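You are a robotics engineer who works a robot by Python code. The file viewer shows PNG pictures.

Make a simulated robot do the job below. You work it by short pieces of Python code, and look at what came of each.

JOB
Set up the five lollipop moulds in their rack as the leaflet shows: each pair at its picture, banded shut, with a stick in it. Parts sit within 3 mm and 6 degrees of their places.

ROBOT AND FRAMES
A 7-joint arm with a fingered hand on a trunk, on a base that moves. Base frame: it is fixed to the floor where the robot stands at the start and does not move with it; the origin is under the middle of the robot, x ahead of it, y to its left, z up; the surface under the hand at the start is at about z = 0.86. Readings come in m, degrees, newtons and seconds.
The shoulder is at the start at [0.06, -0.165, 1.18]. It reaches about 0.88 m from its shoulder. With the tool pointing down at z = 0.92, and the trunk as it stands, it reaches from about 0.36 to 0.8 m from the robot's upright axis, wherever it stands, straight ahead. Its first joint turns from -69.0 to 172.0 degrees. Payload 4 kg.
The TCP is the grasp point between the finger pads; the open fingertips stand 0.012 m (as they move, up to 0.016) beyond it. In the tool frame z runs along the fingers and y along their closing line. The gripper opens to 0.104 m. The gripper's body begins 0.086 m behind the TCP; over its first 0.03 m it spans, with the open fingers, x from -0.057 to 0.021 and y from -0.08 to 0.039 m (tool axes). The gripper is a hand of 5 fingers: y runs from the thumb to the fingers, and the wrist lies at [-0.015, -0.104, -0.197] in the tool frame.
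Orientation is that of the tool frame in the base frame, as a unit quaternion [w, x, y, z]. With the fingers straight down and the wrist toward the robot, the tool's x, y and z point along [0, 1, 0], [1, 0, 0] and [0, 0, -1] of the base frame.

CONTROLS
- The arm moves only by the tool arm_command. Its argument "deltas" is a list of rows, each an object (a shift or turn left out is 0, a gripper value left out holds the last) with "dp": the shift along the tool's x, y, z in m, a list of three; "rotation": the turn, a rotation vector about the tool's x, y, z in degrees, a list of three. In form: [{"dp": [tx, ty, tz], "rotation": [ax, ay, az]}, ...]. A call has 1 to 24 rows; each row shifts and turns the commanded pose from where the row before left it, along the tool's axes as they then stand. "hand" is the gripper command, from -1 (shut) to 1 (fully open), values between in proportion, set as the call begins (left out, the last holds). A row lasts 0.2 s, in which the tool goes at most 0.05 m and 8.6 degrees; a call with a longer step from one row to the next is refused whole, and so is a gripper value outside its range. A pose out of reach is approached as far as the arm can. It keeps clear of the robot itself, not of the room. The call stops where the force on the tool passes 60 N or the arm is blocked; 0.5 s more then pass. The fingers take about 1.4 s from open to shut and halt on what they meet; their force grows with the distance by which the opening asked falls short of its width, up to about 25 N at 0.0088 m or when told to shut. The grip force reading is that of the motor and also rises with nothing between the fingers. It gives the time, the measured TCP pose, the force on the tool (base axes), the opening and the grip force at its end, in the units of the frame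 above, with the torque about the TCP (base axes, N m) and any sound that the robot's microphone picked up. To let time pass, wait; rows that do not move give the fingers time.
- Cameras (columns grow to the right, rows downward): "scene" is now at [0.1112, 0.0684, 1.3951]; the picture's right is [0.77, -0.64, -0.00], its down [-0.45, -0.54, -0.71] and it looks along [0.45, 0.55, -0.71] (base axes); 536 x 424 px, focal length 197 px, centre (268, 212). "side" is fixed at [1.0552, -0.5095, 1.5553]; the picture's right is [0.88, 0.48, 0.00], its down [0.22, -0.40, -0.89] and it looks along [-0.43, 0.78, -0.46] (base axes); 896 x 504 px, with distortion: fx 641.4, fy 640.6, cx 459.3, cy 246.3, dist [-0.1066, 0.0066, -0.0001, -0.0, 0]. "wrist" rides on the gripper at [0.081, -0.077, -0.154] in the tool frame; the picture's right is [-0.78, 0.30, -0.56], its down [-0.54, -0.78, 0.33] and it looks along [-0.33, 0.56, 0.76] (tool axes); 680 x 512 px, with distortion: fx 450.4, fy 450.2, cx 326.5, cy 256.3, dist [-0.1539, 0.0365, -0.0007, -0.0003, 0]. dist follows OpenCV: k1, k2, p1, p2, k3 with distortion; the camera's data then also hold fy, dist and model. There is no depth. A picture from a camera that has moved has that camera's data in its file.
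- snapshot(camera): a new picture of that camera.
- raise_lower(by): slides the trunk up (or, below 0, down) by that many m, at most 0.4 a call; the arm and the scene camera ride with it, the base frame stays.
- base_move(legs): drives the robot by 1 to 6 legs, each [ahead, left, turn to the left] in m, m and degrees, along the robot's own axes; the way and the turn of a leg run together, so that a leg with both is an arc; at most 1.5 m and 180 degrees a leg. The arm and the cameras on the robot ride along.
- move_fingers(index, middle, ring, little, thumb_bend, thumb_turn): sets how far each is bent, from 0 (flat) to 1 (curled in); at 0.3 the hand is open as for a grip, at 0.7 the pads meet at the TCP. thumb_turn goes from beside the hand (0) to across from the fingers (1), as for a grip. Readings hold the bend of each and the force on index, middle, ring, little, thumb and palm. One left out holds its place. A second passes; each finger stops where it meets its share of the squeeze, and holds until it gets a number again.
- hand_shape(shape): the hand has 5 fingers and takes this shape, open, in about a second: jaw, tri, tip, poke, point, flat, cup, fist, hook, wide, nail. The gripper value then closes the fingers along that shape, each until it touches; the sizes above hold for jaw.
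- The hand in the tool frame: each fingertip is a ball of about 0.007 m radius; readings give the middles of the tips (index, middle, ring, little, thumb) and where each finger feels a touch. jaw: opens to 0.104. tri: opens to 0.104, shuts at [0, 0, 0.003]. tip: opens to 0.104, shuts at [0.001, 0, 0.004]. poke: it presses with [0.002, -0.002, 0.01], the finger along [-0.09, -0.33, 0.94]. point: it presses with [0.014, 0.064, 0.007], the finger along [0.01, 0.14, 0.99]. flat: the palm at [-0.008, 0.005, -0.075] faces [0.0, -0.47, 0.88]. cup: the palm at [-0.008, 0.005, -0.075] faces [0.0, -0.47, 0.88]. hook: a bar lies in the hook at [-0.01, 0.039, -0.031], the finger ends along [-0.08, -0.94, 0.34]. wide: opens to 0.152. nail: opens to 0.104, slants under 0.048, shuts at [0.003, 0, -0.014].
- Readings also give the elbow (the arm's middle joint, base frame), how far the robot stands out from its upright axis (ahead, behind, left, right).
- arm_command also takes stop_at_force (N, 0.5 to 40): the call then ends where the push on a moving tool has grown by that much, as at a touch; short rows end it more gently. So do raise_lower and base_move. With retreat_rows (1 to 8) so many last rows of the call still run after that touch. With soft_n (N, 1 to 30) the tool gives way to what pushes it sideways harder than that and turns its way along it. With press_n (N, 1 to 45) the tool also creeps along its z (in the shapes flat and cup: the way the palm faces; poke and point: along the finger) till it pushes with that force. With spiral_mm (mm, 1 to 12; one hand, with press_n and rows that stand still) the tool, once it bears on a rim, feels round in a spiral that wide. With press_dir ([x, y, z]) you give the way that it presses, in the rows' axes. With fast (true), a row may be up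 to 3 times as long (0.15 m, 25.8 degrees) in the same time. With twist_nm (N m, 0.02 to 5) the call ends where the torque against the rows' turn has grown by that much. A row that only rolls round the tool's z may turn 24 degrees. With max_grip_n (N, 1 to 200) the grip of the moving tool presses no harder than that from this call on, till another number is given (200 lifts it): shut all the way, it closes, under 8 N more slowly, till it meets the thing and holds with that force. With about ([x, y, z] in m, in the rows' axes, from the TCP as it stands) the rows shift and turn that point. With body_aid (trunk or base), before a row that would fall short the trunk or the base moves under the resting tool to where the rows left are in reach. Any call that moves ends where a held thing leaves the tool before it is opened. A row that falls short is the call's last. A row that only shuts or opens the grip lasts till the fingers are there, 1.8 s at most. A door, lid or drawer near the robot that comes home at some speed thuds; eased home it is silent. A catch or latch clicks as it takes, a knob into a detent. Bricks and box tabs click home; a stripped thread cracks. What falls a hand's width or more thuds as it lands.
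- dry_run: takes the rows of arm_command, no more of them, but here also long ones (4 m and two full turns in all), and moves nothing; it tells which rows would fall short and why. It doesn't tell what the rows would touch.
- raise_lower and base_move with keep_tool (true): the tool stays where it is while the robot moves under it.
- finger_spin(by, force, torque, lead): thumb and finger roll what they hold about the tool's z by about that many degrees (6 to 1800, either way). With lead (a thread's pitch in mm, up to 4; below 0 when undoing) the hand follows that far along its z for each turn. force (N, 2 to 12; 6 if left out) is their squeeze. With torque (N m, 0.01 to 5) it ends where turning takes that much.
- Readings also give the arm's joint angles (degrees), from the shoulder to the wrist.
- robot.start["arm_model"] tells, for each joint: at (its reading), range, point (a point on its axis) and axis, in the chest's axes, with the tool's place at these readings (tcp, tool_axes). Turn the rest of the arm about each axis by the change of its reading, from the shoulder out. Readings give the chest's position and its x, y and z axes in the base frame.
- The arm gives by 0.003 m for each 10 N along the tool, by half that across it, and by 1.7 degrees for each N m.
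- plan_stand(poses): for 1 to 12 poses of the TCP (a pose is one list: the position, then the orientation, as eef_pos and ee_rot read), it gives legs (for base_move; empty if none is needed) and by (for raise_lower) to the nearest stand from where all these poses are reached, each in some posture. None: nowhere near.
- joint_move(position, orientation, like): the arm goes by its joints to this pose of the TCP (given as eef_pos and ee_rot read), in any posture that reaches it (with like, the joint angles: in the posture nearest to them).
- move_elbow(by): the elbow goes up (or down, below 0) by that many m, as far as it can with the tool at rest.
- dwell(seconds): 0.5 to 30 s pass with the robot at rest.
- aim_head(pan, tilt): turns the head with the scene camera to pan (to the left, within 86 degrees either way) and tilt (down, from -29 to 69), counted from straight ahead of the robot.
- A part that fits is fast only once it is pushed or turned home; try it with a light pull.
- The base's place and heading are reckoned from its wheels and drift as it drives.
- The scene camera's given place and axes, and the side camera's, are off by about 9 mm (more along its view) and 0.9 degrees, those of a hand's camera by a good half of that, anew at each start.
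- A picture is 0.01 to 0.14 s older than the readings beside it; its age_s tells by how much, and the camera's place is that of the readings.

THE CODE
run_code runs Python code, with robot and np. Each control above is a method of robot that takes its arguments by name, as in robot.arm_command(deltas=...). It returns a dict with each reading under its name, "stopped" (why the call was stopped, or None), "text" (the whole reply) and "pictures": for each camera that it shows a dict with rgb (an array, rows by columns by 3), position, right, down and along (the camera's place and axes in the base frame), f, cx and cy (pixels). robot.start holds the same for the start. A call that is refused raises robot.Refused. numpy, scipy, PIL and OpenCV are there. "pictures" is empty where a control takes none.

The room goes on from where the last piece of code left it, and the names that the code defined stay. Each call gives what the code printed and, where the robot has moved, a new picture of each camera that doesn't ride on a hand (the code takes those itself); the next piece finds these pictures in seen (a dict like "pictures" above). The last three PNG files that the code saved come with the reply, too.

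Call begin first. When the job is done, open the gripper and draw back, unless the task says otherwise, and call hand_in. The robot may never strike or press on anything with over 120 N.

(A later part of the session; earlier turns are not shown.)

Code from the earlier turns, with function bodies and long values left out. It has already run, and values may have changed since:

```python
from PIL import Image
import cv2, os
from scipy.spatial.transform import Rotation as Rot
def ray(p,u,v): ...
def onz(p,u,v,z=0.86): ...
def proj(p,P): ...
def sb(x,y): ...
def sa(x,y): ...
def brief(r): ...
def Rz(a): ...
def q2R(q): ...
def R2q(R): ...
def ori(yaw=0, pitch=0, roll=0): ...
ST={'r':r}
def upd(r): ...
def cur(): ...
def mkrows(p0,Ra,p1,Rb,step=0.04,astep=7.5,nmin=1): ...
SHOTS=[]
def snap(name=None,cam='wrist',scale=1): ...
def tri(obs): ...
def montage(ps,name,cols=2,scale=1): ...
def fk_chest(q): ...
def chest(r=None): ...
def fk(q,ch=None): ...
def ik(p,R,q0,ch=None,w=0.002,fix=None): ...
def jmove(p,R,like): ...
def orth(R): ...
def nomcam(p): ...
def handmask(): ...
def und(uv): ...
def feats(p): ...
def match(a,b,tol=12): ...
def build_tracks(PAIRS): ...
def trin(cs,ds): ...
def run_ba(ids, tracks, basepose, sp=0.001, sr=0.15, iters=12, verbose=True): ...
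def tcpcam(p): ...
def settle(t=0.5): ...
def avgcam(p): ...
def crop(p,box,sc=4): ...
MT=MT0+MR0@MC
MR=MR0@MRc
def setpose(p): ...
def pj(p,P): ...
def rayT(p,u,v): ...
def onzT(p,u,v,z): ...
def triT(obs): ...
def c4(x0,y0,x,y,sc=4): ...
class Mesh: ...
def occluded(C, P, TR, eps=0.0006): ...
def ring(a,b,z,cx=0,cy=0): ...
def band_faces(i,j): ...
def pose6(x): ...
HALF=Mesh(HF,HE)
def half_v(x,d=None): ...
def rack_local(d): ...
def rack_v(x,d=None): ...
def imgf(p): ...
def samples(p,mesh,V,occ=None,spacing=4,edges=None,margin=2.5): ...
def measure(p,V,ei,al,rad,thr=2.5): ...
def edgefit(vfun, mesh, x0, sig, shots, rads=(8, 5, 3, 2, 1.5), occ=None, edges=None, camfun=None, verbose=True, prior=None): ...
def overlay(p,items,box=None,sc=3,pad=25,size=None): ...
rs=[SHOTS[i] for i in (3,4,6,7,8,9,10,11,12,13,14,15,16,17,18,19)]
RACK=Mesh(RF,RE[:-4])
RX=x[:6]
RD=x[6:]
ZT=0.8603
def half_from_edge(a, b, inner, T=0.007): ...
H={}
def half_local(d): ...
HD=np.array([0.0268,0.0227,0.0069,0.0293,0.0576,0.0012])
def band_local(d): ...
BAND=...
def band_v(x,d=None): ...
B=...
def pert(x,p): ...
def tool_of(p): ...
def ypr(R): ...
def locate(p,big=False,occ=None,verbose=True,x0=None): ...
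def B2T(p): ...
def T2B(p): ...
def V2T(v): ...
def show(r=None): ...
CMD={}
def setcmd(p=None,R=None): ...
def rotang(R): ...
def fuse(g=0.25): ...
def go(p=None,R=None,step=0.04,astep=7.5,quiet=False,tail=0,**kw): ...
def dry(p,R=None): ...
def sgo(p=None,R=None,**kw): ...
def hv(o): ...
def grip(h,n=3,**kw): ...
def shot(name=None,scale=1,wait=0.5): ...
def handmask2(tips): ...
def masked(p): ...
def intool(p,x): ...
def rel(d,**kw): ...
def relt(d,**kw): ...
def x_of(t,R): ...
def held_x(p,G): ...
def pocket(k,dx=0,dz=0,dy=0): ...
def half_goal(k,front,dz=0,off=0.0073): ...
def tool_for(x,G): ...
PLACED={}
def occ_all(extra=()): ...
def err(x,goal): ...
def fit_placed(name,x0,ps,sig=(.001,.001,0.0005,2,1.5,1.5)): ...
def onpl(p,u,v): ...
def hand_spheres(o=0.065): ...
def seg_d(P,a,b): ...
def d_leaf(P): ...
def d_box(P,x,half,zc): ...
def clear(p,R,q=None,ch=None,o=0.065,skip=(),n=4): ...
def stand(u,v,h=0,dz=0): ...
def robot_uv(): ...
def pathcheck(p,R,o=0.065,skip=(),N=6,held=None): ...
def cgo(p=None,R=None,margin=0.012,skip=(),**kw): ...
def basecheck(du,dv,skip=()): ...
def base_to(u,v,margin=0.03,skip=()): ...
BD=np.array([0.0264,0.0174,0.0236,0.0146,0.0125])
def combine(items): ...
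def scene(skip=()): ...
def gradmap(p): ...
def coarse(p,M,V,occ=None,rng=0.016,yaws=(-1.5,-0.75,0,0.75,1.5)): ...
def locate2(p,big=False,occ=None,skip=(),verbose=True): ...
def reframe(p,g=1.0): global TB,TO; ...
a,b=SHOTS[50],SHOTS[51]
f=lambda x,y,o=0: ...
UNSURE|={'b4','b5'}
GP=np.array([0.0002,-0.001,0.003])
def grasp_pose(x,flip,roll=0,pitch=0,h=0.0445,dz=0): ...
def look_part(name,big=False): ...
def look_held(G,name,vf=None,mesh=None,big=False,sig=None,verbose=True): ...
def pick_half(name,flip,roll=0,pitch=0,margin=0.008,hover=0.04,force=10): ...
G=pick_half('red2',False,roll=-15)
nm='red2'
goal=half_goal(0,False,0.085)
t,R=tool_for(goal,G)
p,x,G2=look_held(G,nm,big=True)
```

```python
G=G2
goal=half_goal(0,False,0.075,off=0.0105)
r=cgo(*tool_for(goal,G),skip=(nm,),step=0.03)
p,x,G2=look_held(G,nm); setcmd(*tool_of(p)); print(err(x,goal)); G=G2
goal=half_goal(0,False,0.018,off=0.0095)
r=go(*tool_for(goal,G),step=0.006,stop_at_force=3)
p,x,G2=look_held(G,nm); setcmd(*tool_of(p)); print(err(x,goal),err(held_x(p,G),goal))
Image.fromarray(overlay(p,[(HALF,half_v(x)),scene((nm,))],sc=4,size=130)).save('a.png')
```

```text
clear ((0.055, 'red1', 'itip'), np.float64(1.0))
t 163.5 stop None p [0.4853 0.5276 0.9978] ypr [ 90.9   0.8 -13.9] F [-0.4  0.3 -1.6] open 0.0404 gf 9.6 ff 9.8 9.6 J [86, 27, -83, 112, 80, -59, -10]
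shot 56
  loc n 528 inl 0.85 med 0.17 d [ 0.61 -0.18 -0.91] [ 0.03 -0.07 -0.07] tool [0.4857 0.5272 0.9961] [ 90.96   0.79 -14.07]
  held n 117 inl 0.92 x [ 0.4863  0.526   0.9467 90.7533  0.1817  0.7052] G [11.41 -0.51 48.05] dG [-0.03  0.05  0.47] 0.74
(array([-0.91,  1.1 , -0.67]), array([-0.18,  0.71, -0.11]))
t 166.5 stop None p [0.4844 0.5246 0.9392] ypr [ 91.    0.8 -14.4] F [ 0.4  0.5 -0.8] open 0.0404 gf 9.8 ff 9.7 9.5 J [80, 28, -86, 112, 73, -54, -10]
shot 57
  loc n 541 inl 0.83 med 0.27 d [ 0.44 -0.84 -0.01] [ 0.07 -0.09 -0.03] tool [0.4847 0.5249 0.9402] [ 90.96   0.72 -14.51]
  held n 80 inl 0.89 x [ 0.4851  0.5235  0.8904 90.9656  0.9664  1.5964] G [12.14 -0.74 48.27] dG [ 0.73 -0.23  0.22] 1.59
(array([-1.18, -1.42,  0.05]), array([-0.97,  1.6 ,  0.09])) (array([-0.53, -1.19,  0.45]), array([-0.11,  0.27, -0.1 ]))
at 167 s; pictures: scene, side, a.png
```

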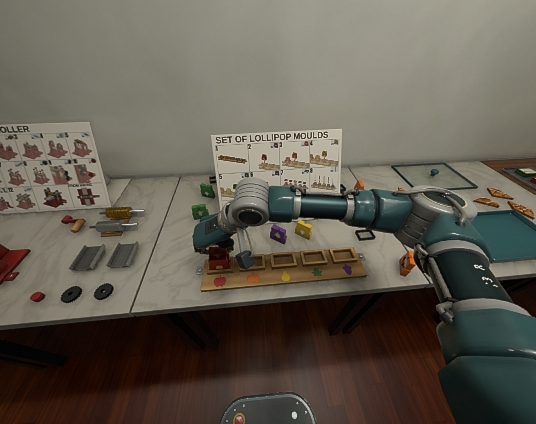

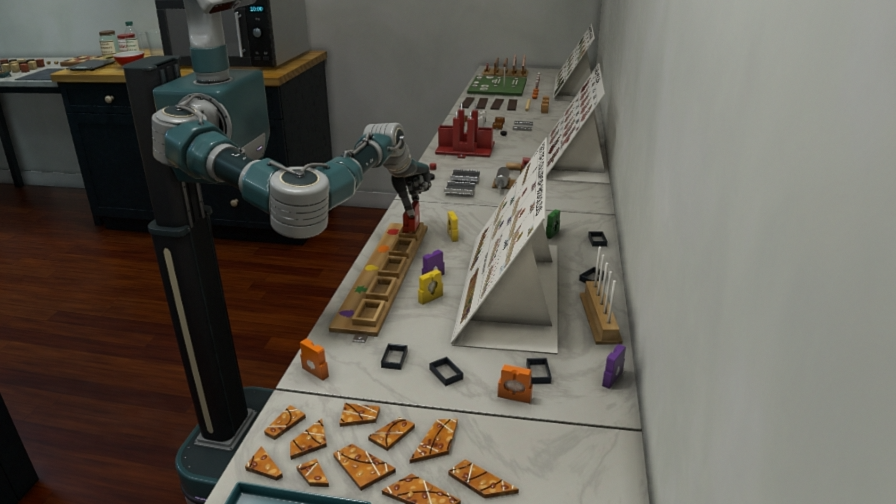

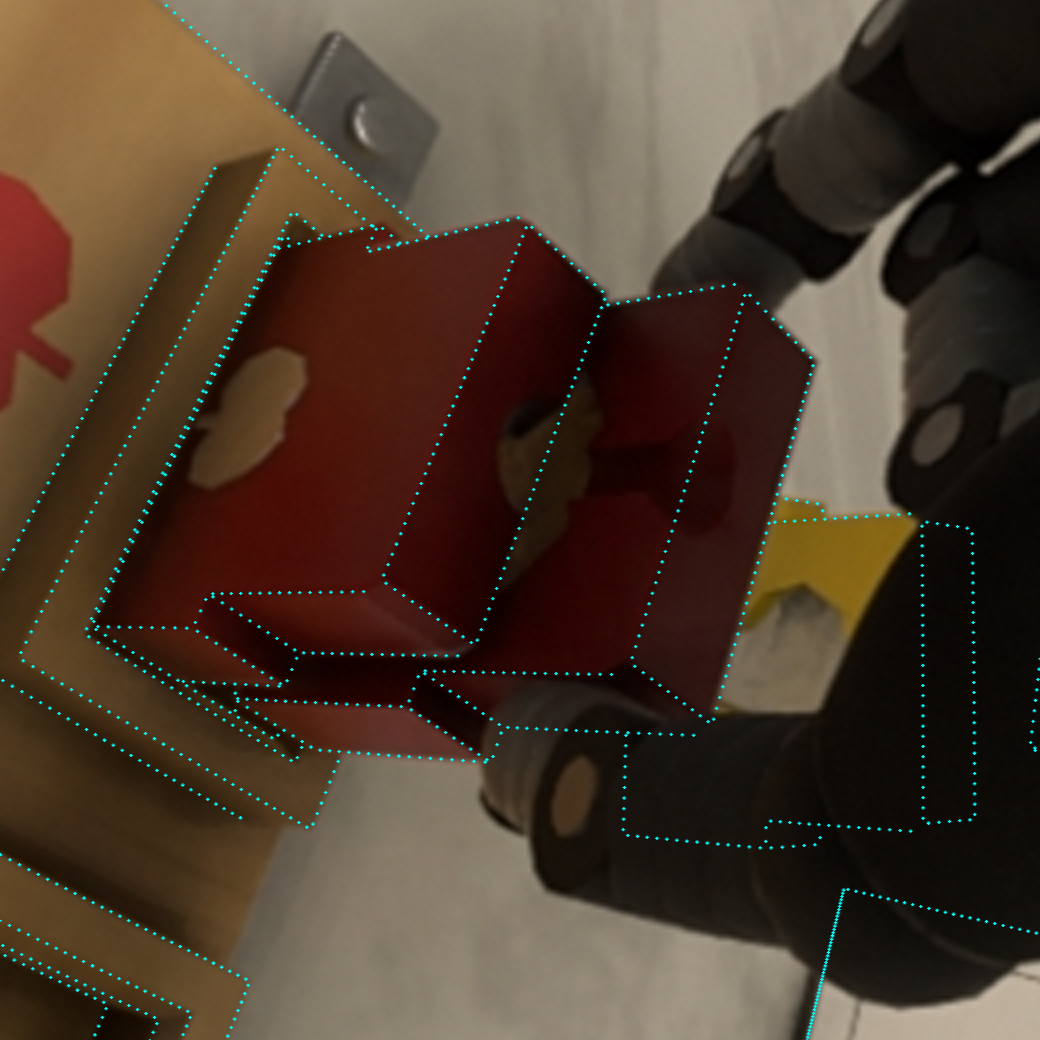

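```python
ims=[]
for i in (54,55,56,57):
    p_=SHOTS[i]; im=overlay(p_,[(HALF,half_v(held_x(p_,G)))],box=(225,270,395,420),sc=4); ims.append(im); print(p_['tips'][[0,4]])
montage(ims,'a.png')
```

```text
[[ 0.      0.0272  0.0038]
 [-0.0002 -0.0292  0.0029]]
[[ 0.      0.0272  0.0038]
 [-0.0002 -0.0292  0.0029]]
[[ 0.      0.0272  0.0038]
 [-0.0002 -0.0292  0.0029]]
[[ 0.      0.0272  0.0038]
 [-0.0002 -0.0292  0.0029]]
at 167 s; pictures: a.png
```

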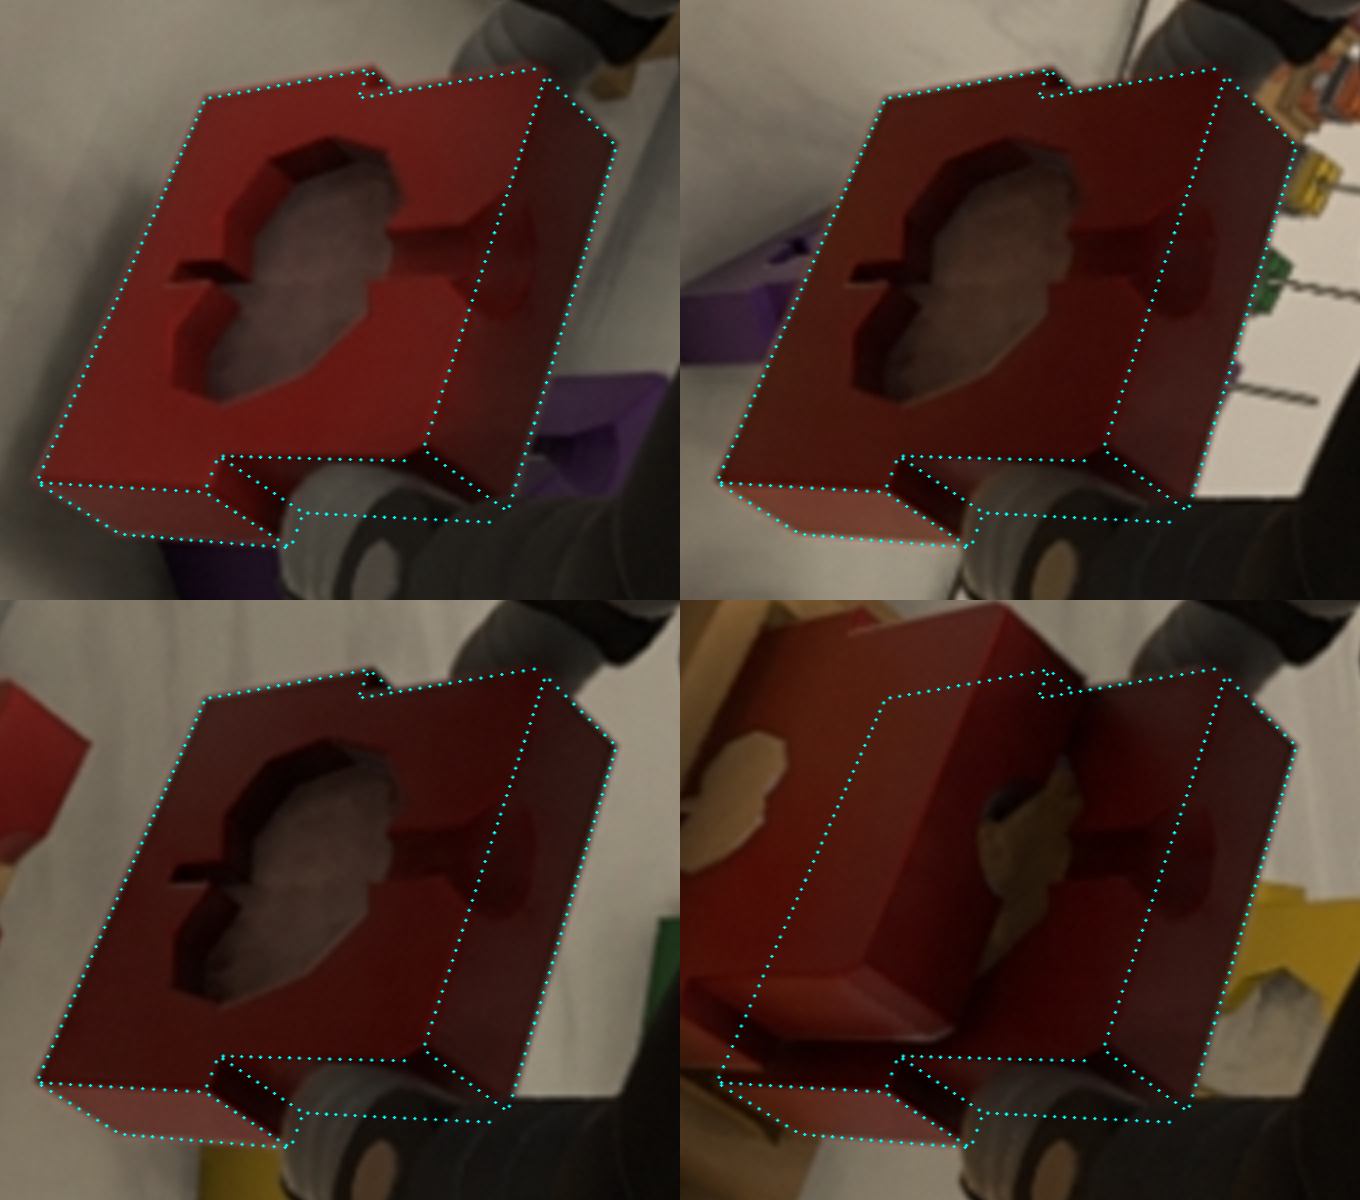

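```python
def imgf(p):
    if 'f32b' not in p: p['f32b']=cv2.GaussianBlur(p['rgb'].astype(np.float32)*1.3,(0,0),0.5)
    return p['f32b']
x,info=edgefit(lambda x:rack_v(x[:6],x[6:]),RACK,np.r_[RX,RD],[.003,.003,.001,1,0,0]+[0.001]*9+[0.005,0.005,0.005,0],rs,rads=(2,1.5,1.2,1.2)); print((x*1000).round(2)); RX=x[:6];RD=x[6:]
for k,ids in dict(red1=[12,19,20,38,39,40],yel1=[0,1,3,4,12,14,19,38,39,40,55],yel2=[7,12,14,15,17,55],pur1=[0,1,2,3,12,14,16,17,18,19],or2=[20,21,22,49,50],red2=[20,21,22,49,50,51,52,53]).items():
    x,info=edgefit(lambda x:half_v(x[:6],x[6:]),HALF,np.r_[H[k],HD],[.003,.003,0,5,0,0,.001,.001,.001,.002,.002,0.001],[SHOTS[i] for i in ids],rads=(2,1.5,1.5)); print(k,x[:4],(x[6:]*1000).round(2))
montage([(255*(crop(SHOTS[50],(0,320,150,410),8)/255)**0.8).astype(np.uint8),(255*(crop(SHOTS[40],(110,100,260,290),6)/255)**0.8).astype(np.uint8)],'a.png',cols=1)
```

```text
fit n 16675 / 17013 med 0.16 inl 0.92
[479.41 344.86 872.2  857.16   0.     0.    89.97  22.55  35.48  16.7   29.57  14.76  27.66  13.85   2.73 -64.42  29.53 229.08  12.  ]
fit n 527 / 536 med 0.31 inl 0.90
red1 [   0.5676    0.1741    0.8603 -172.0364] [26.97 22.62  6.96 29.27 57.52  1.24]
fit n 906 / 932 med 0.22 inl 0.87
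yel1 [   0.5809    0.2639    0.8603 -128.3822] [26.89 22.81  6.9  29.75 57.8   1.19]
fit n 365 / 375 med 0.13 inl 0.94
yel2 [   0.5729    0.5477    0.8603 -245.1832] [26.81 22.75  7.04 29.47 57.66  1.  ]
fit n 626 / 631 med 0.14 inl 0.95
pur1 [ 0.5683  0.3486  0.8603 54.7596] [26.93 22.8   6.91 29.89 57.94  1.8 ]
fit n 341 / 349 med 0.34 inl 0.80
or2 [  0.778   -0.0051   0.8603 171.8236] [26.99 22.72  6.91 29.5  57.77  1.26]
fit n 679 / 696 med 0.27 inl 0.82
red2 [   0.8817    0.0583    0.8603 -259.365 ] [26.87 22.84  7.1  29.29 57.3   1.71]
at 167 s; pictures: none, as the robot has not moved
```

```python
HD=np.array([0.02693,0.02283,0.007,0.0298,0.0579,0.0018])
def fit_G(ps,G,vf=None,mesh=None,sig=(.001,.001,.0007,1,1,1),rads=(2,1.5,1.2),verbose=True):
    vf=vf or half_v; mesh=mesh or HALF
    V0=vf(np.zeros(6)); qs=[dict(p,C=MT,R=MR) for p in ps if imgf(p) is not None]
    def Gof(x): return G[0]+x[:3],Rot.from_rotvec(np.radians(x[3:])).as_matrix()@G[1]
    x,info=edgefit(lambda x:V0@Gof(x)[1].T+Gof(x)[0],mesh,np.zeros(6),sig,qs,rads=rads,verbose=False)
    if verbose: print('  G fit n',info['n'],'inl %.2f'%info['inl'],'G',(Gof(x)[0]*1000).round(2),'d',(x[:3]*1000).round(2),x[3:].round(2))
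    return Gof(x)
Gp=intool(SHOTS[53],H['red2']); print(Gp[0])
for ids in ([54],[55],[56],[54,55,56]): Gn=fit_G([SHOTS[i] for i in ids],Gp)
G=Gn
p=SHOTS[57]; locate2(p,skip=(nm,),occ=half_v(held_x(p,G))[HALF.tri]); setcmd(*tool_of(p)); print(err(held_x(p,G),goal))
```

```text
[ 0.0122 -0.0012  0.0463]
  G fit n 114 inl 0.81 G [11.65 -0.92 47.05] d [-0.53  0.29  0.8 ] [-0.26 -0.73 -0.16]
  G fit n 109 inl 0.79 G [11.77 -0.76 46.82] d [-0.41  0.44  0.56] [-0.61 -0.05  0.07]
  G fit n 116 inl 0.82 G [11.64 -0.98 47.32] d [-0.53  0.22  1.06] [-0.18 -0.92  0.14]
  G fit n 343 inl 0.84 G [11.39 -0.59 47.86] d [-0.79  0.62  1.61] [-0.45 -0.84 -0.18]
  loc n 546 inl 0.84 med 0.24 d [ 0.48 -0.86  0.07] [ 0.06 -0.02 -0.04] tool [0.4848 0.5248 0.9403] [ 90.94   0.74 -14.43]
(array([-0.57, -1.29,  0.71]), array([-0.28, -0.24, -0.12]))
at 167 s; pictures: none, as the robot has not moved
```

```python
g=lambda im,ga=0.7:(255*(im/255)**ga).astype(np.uint8)
montage([g(crop(SHOTS[50],(0,320,150,410),5)),g(crop(SHOTS[20],(120,395,270,485),5)),g(crop(SHOTS[19],(0,175,150,275),5)),g(overlay(SHOTS[56],[],box=(280,275,430,410),sc=5),0.5)],'c.png',cols=2)
```

```text
at 167 s; pictures: c.png
```

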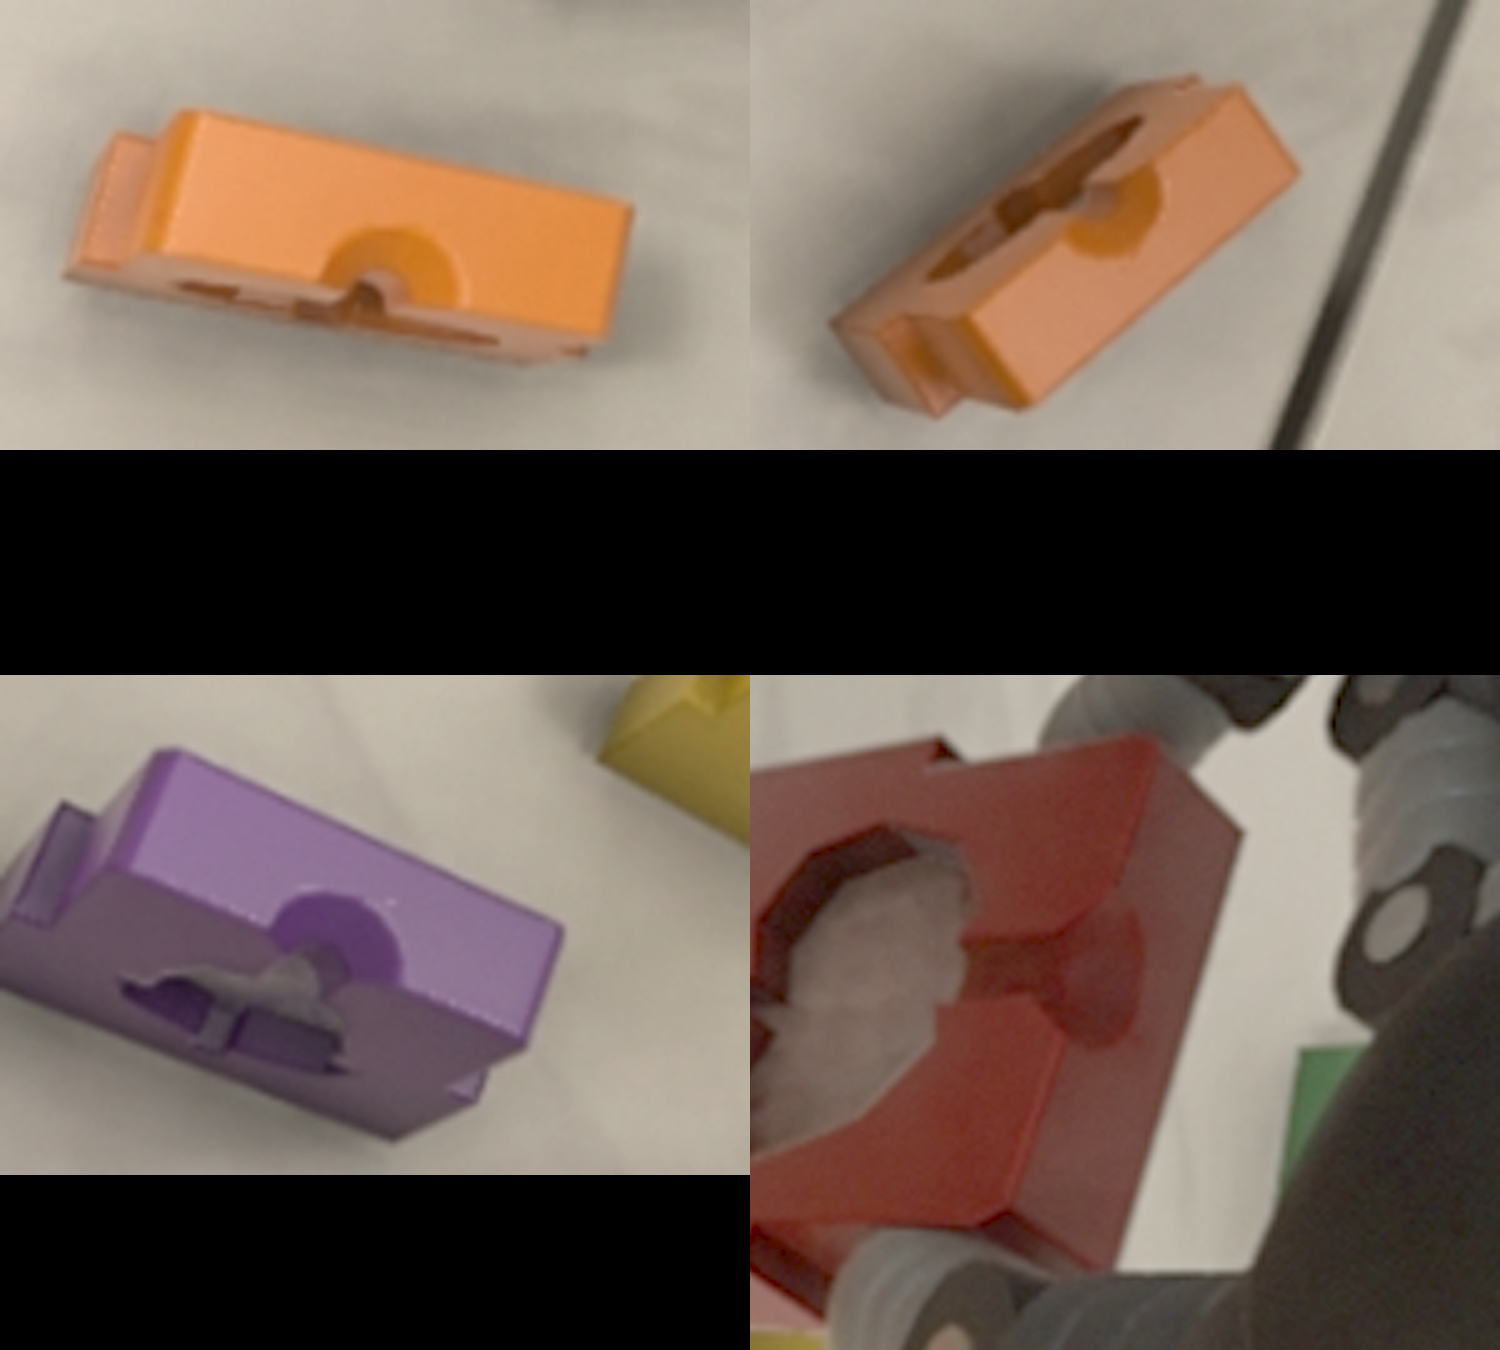

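```python
HD=np.array([0.0268,0.0227,0.0069,0.0295,0.0577,0.0015])
SG=(.001,.001,.00015,.25,.25,.7)
G=fit_G([SHOTS[i] for i in (54,55,56)],Gp,sig=SG)
def look(G,name,vf=None,mesh=None,big=False):
    vf=vf or half_v; mesh=mesh or HALF
    p=shot(); locate2(p,big=big,skip=(name,),occ=vf(held_x(p,G))[mesh.tri])
    if big: reframe(p)
    setcmd(*tool_of(p)); return p,held_x(p,G)
print(err(held_x(p,G),half_goal(0,False,0,off=0)))
goal=half_goal(0,False,0.016,off=0.0070)
r=go(*tool_for(goal,G),step=0.001,stop_at_force=3,tail=2)
p,x=look(G,nm); print(err(x,half_goal(0,False,0,off=0)))
goal=half_goal(0,False,0.006,off=0.0070)
r=go(*tool_for(goal,G),step=0.002,stop_at_force=3,tail=2)
p,x=look(G,nm); print(err(x,half_goal(0,False,0,off=0)))
Image.fromarray(g(overlay(p,[(HALF,half_v(x)),scene((nm,))],sc=4,size=130))).save('a.png')
```

```text
G fit n 346 inl 0.86 G [12.03 -1.21 46.45] d [-0.14 -0.    0.19] [-0.17 -0.56 -0.02]
(array([ 7.96, -1.89, 20.11]), array([-0.51,  0.04, -0.33]))
t 168.6 stop None p [0.4838 0.5252 0.9358] ypr [ 91.4   0.3 -14.3] F [ 0.1  0.3 -0.9] open 0.0399 gf 10.1 ff 9.8 9.8 J [79, 28, -86, 112, 73, -54, -11]
shot 58
  loc n 528 inl 0.85 med 0.25 d [ 0.51 -0.09 -0.21] [ 0.05 -0.05  0.01] tool [0.4838 0.526  0.9364] [ 91.45   0.16 -14.44]
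(array([ 7.06, -0.24, 16.27]), array([0.06, 0.04, 0.17]))
t 170.9 stop None p [0.4841 0.5259 0.9255] ypr [ 91.4   0.3 -14.4] F [-0.3 -0.5 -0.9] open 0.0397 gf 10.0 ff 8.9 9.2 J [78, 28, -87, 112, 72, -53, -11]
shot 59
  loc n 506 inl 0.82 med 0.27 d [ 0.23 -0.09  0.11] [ 0.08  0.09 -0.02] tool [0.484  0.5266 0.9255] [ 91.46   0.18 -14.33]
(array([7.12, 0.35, 5.36]), array([0.04, 0.15, 0.18]))
at 171 s; pictures: scene, side, a.png
```

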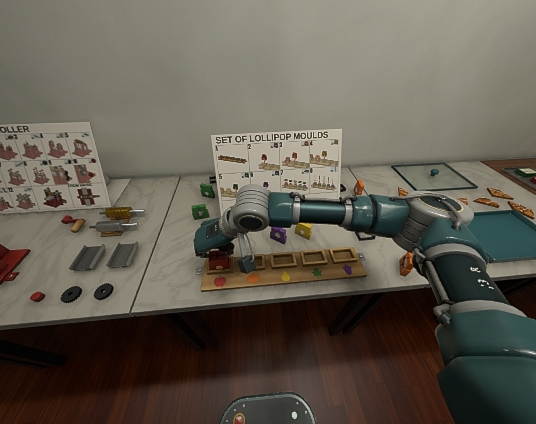

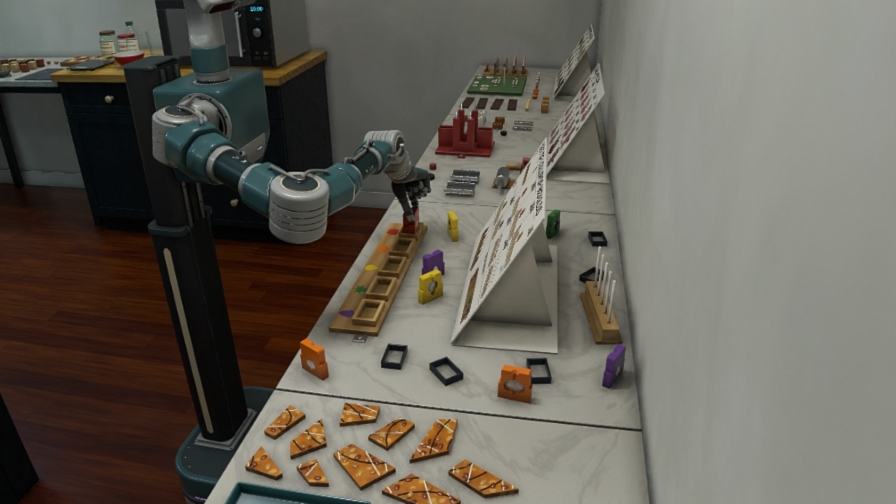

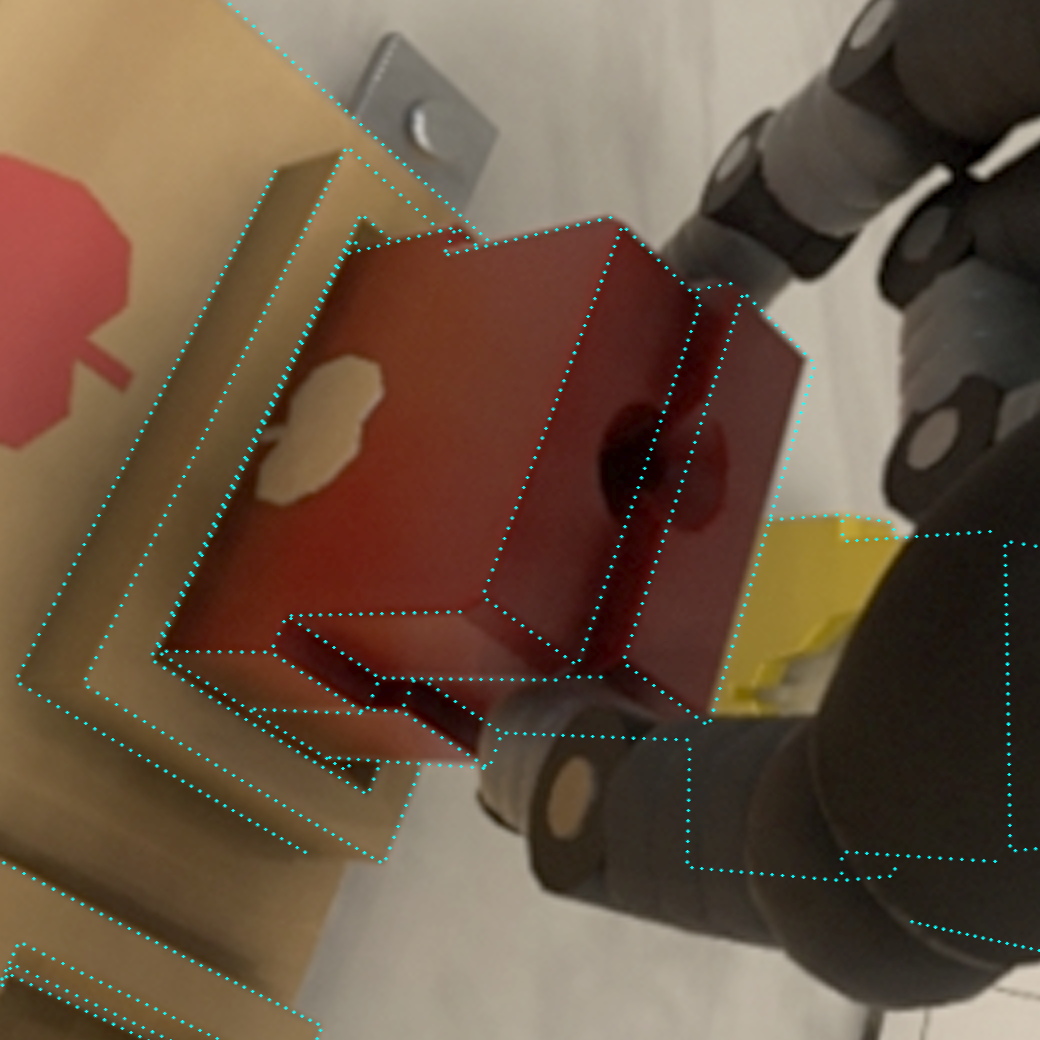

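```python
goal=half_goal(0,False,-0.0015,off=0.0071,); 
r=go(*tool_for(goal,G),step=0.0015,stop_at_force=2.5,tail=3)
p,x=look(G,nm); print(err(x,half_goal(0,False,0,off=0)))
def release_half(name,k,front,up=0.04):
    grip(hv(0.047),n=2); grip(hv(0.060),n=2)
    PLACED[name]=half_goal(k,front)
    rel([0,0,up],step=0.008,quiet=True)
    p=shot(); locate2(p,skip=tuple(n for n in PLACED if n[:3]==name[:3]),occ=np.concatenate([half_v(v)[HALF.tri] for v in PLACED.values()])); setcmd(*tool_of(p))
    for n in [n for n in PLACED if n[:3]==name[:3]]:
        M,V=scene((n,)); x,info=edgefit(lambda x:half_v(x),HALF,PLACED[n],(.0007,.0007,0.0004,1,.7,.7),[p],rads=(3,2,1.5,1.2),occ=V[M.tri],verbose=False); PLACED[n]=x
        fr=np.cos(np.radians(x[3]+90))>0
        print('  placed',n,'n',info['n'],'inl %.2f'%info['inl'],err(x,half_goal(k,fr,off=0)))
    c=pj(p,pocket(k,dz=0.03))[0].astype(int); box=(c[0]-110,c[1]-110,c[0]+110,c[1]+110)
    montage([g(overlay(p,[],box=box,sc=3)),g(overlay(p,[scene()],box=box,sc=3))],'a.png'); return p
if err(x,half_goal(0,False,0))[0][2]<1.2: p=release_half(nm,0,False)
```

```text
t 173.2 stop stopped in row 6: the force on the tool changed by as much as was asked; the commanded pose now lies on the row's line, as far along as the tool got p [0.4831 0.5256 0.921 ] ypr [ 91.    0.3 -14.8] F [ 0.3 -0.1 -1.1] open 0.04 gf 9.9 ff 9.4 9.8 J [78, 28, -87, 112, 70, -53, -10]
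shot 60
  loc n 483 inl 0.81 med 0.29 d [ 1.32 -0.15 -0.07] [ 0.1   0.11 -0.03] tool [0.4837 0.5263 0.9217] [ 90.99   0.17 -14.68]
(array([7.16, 0.05, 1.49]), array([ 0.05, -0.2 , -0.28]))
at 174 s; pictures: scene, side
```

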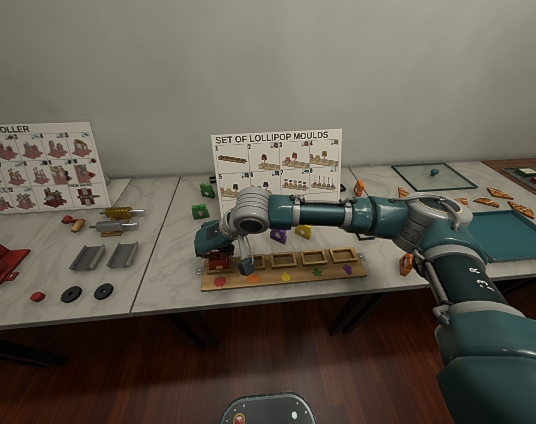

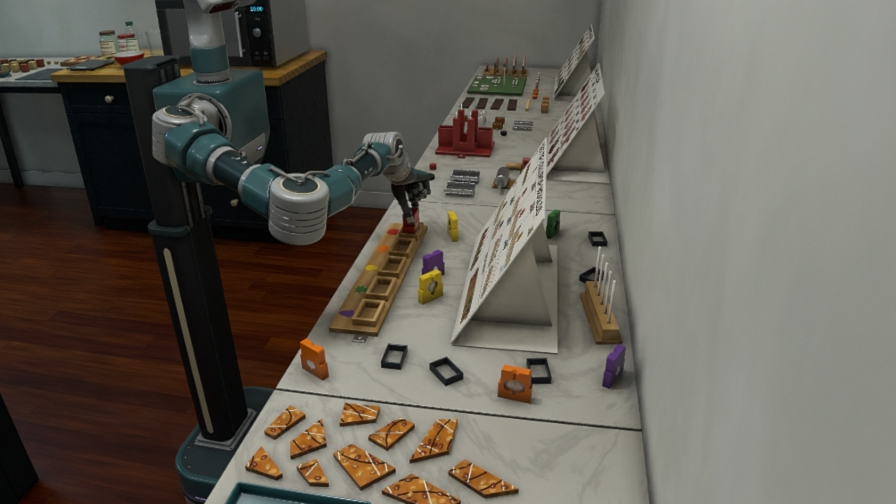

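```python
p=release_half(nm,0,False)
```

```text
t 175.0 stop None p [0.4832 0.5258 0.9207] ypr [ 91.    0.3 -14.8] F [-0.  -0.3  0.2] open 0.0454 gf 0.2 ff 0.0 0.2 J [78, 28, -87, 112, 70, -53, -10]
   tips [-0.0003, 0.0296, 0.0046] [-0.0001, -0.0317, 0.0033]
t 175.9 stop None p [0.4833 0.5258 0.9208] ypr [ 91.    0.3 -14.8] F [ 0.1 -0.2  0.1] open 0.061 gf 0.2 ff 0.1 0.1 J [78, 28, -87, 112, 70, -53, -10]
   tips [0.0001, 0.0377, 0.0036] [0.0001, -0.0376, 0.0024]
shot 61
  loc n 469 inl 0.85 med 0.21 d [-0.15 -0.9  -0.5 ] [ 0.05 -0.06 -0.08] tool [0.4837 0.5262 0.9608] [ 90.91   0.23 -14.86]
  placed red1 n 97 inl 0.80 (array([-6.85,  0.03,  0.22]), array([ 0.4 , -0.26,  0.3 ]))
  placed red2 n 70 inl 0.96 (array([7.39, 0.41, 0.23]), array([ 0.23, -0.41, -0.5 ]))
at 178 s; pictures: scene, side, a.png
```

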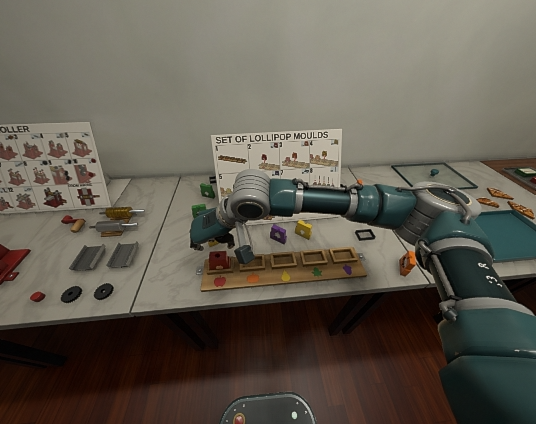

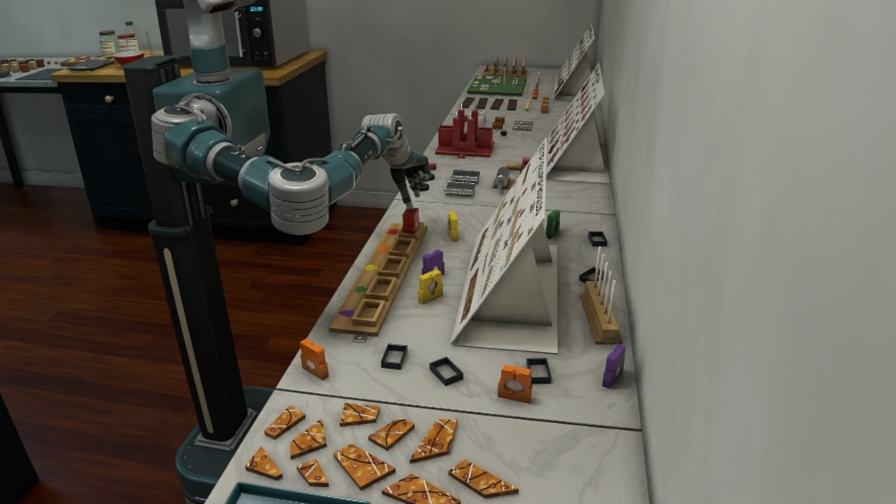

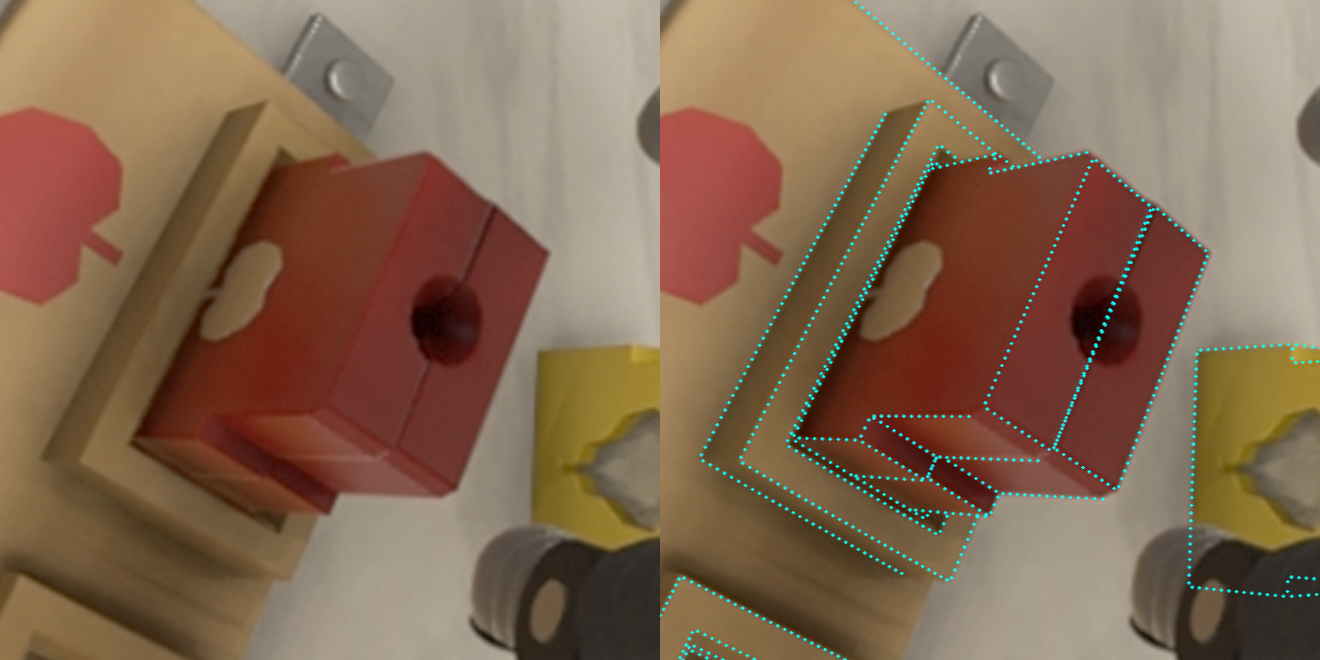

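```python
SG=(.001,.001,.0005,.3,.3,.7)
def pick_half(name,flip,roll=0,pitch=0,margin=0.008,hover=0.04,force=10,big=False):
    if abs(ST['r']['opening']-0.066)>0.004: grip(hv(0.066),n=2)
    cgo(*grasp_pose(H[name],flip,roll,pitch,dz=hover),skip=(name,),margin=margin,step=0.03)
    p,x=look_part(name,big)
    if big: reframe(p)
    r=cgo(*grasp_pose(x,flip,roll,pitch),skip=(name,),margin=margin,step=0.008,stop_at_force=5)
    if r['stopped']: raise RuntimeError('touched on the way down')
    p,x=look_part(name); t,R=grasp_pose(x,flip,roll,pitch)
    print('  residual',((t-CMD['p'])*1000).round(2))
    if np.linalg.norm(t-CMD['p'])>0.0006: go(t,R,quiet=True)
    G=(R.T@(x[:3]-t),R.T@pose6(x)[1])
    grip(hv(0.054),n=2); r=grip(-1,n=5,max_grip_n=force)
    if not 0.038<r['opening']<0.046: raise RuntimeError('odd opening')
    rel([0,0,0.03],step=0.008,quiet=True)
    p=shot(); fit_G([p],G,sig=(.002,.002,.001,3,3,3),rads=(4,3,2,1.5)); G2=fit_G([p],G,sig=SG,rads=(4,3,2,1.5)); ST['Gp']=G; ST['Gs']=[p]
    montage([p['rgb'],g(overlay(p,[(HALF,half_v(held_x(p,G2)))],sc=2.5,size=102))],'a.png')
    return G2
def place_half(nm,G,k,front,second):
    E=lambda x:err(x,half_goal(k,front,0,off=0))
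    pair=tuple(n for n in H if n[:2]==nm[:2])
    cgo(*tool_for(half_goal(k,front,0.075,off=0.0105 if second else 0.0073),G),skip=(nm,),step=0.03,astep=6)
    p,x=look(G,nm); ST['Gs'].append(p); G=fit_G(ST['Gs'],ST['Gp'],sig=SG,rads=(3,2,1.5)); print('  ',E(held_x(p,G)))
    r=cgo(*tool_for(half_goal(k,front,0.019,off=0.0095 if second else 0.0073),G),skip=pair,margin=0.004,step=0.006,stop_at_force=3,quiet=True)
    if r['stopped']: raise RuntimeError('touch')
    p,x=look(G,nm); print('  ',E(x)); off=0.0070 if second else 0.0075
    for i in range(3):
        goal=half_goal(k,front,0.0165,off=off)
        r=go(*tool_for(goal,G),step=0.001,stop_at_force=3,tail=1,quiet=True)
        p,x=look(G,nm); print('  ',E(x))
        if np.abs(err(x,goal)[0][:2]).max()<0.6: break
    r=go(*tool_for(half_goal(k,front,0.006,off=off),G),step=0.002,stop_at_force=3,tail=1,quiet=True)
    p,x=look(G,nm); print('  ',E(x))
    if r['stopped']: 
        Image.fromarray(g(overlay(p,[(HALF,half_v(x)),scene((nm,))],sc=4,size=130))).save('a.png'); raise RuntimeError('touch at the rim')
    r=go(*tool_for(half_goal(k,front,-0.0015,off=off+0.0001),G),step=0.0015,stop_at_force=2.5,tail=3,quiet=True)
    p,x=look(G,nm); print('  ',E(x))
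    if E(x)[0][2]>2: raise RuntimeError('not down')
    return release_half(nm,k,front)
r=cgo([0.48,0.48,1.02],margin=0.005)
r=cgo([0.48,0.20,1.03],ori(40))
r=cgo([0.44,0.0,1.0],ori(-27.7))
G=pick_half('or1',False)
```

```text
clear ((0.038, 'red1', 'itip'), np.float64(0.33))
t 178.9 stop None p [0.4791 0.4786 1.0199] ypr [ 91.    0.2 -14.9] F [ 0.5 -0.7  0.3] open 0.061 gf 0.0 ff 0.0 0.0 J [86, 36, -79, 117, 84, -60, -14]
  clear ((0.079, 'red2', 'itip'), np.float64(0.1))
t 180.9 stop None p [0.479  0.2    1.0313] ypr [40.1 -0.   0.4] F [-0.4  0.6 -0.7] open 0.061 gf 0.1 ff 0.0 0.0 J [80, 79, -70, 123, 91, -62, 4]
  clear ((0.071, 'or1', 'itip'), np.float64(1.0))
t 183.5 stop None p [ 0.4395 -0.0003  1.0004] ypr [-27.8   0.1  -0.1] F [-0.7 -0.1  0.1] open 0.061 gf 0.1 ff 0.0 0.1 J [74, 100, -72, 127, 62, -70, 60]
t 184.2 stop None p [0.4386 0.0003 0.9991] ypr [-27.8   0.1  -0.2] F [0.  0.1 0. ] open 0.0672 gf 0.1 ff 0.1 0.0 J [74, 100, -72, 127, 62, -70, 60]
   tips [-0.0001, 0.0399, 0.0041] [-0.0004, -0.0402, 0.0029]
  clear ((0.076, 'table', 'itip'), np.float64(1.0))
t 185.2 stop None p [ 0.4373 -0.0038  0.9493] ypr [-27.8   0.1  -0.2] F [ 0.3 -0.2 -0.2] open 0.0672 gf 0.2 ff 0.1 0.0 J [69, 101, -78, 126, 55, -62, 64]
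shot 62
  loc n 330 inl 0.65 med 0.49 d [ 0.57 -0.13 -0.59] [-0.01  0.12  0.  ] tool [ 0.4379 -0.0033  0.9491] [-27.7    0.21  -0.24]
  part or1 n 110 inl 0.88 [  0.4362  -0.0024   0.8603 -27.9483] d [-0.7  1.4]
  clear ((0.035, 'table', 'itip'), np.float64(1.0))
t 187.7 stop None p [ 0.4368 -0.0046  0.9079] ypr [-27.6  -0.2   0.1] F [-0.8  1.  -0.6] open 0.0672 gf 0.1 ff 0.0 0.0 J [66, 99, -83, 125, 47, -56, 70]
shot 63
  loc n 310 inl 0.71 med 0.35 d [ 0.38  0.53 -1.52] [-0.01  0.21 -0.48] tool [ 0.438  -0.0035  0.9069] [-28.05  -0.1   -0.05]
  part or1 n 134 inl 0.94 [  0.4366  -0.0025   0.8603 -28.3933] d [ 0.3 -0.1]
  residual [-0.65  0.31  0.93]
t 190.0 stop None p [ 0.4368 -0.0044  0.9084] ypr [-28.1  -0.1   0.1] F [ 0.3 -0.   0. ] open 0.0526 gf 0.1 ff 0.0 0.0 J [66, 99, -82, 125, 47, -57, 71]
   tips [-0.0002, 0.0341, 0.0043] [0.0005, -0.0333, 0.0028]
t 191.8 stop None p [ 0.4367 -0.0044  0.9084] ypr [-28.1  -0.1   0.1] F [-0.2  0.1  0.1] open 0.0408 gf 10.0 ff 9.0 9.1 J [66, 99, -82, 125, 47, -57, 71]
   tips [-0.0004, 0.0276, 0.0039] [0.0005, -0.0284, 0.0035]
shot 64
  G fit n 98 inl 0.92 G [-0.96 -0.09 47.79] d [-1.16  0.91  0.29] [-0.02 -0.43  0.15]
  G fit n 99 inl 0.92 G [-0.88 -0.14 47.72] d [-1.08  0.86  0.22] [ 0.   -0.37  0.17]
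at 194 s; pictures: scene, side, a.png
```

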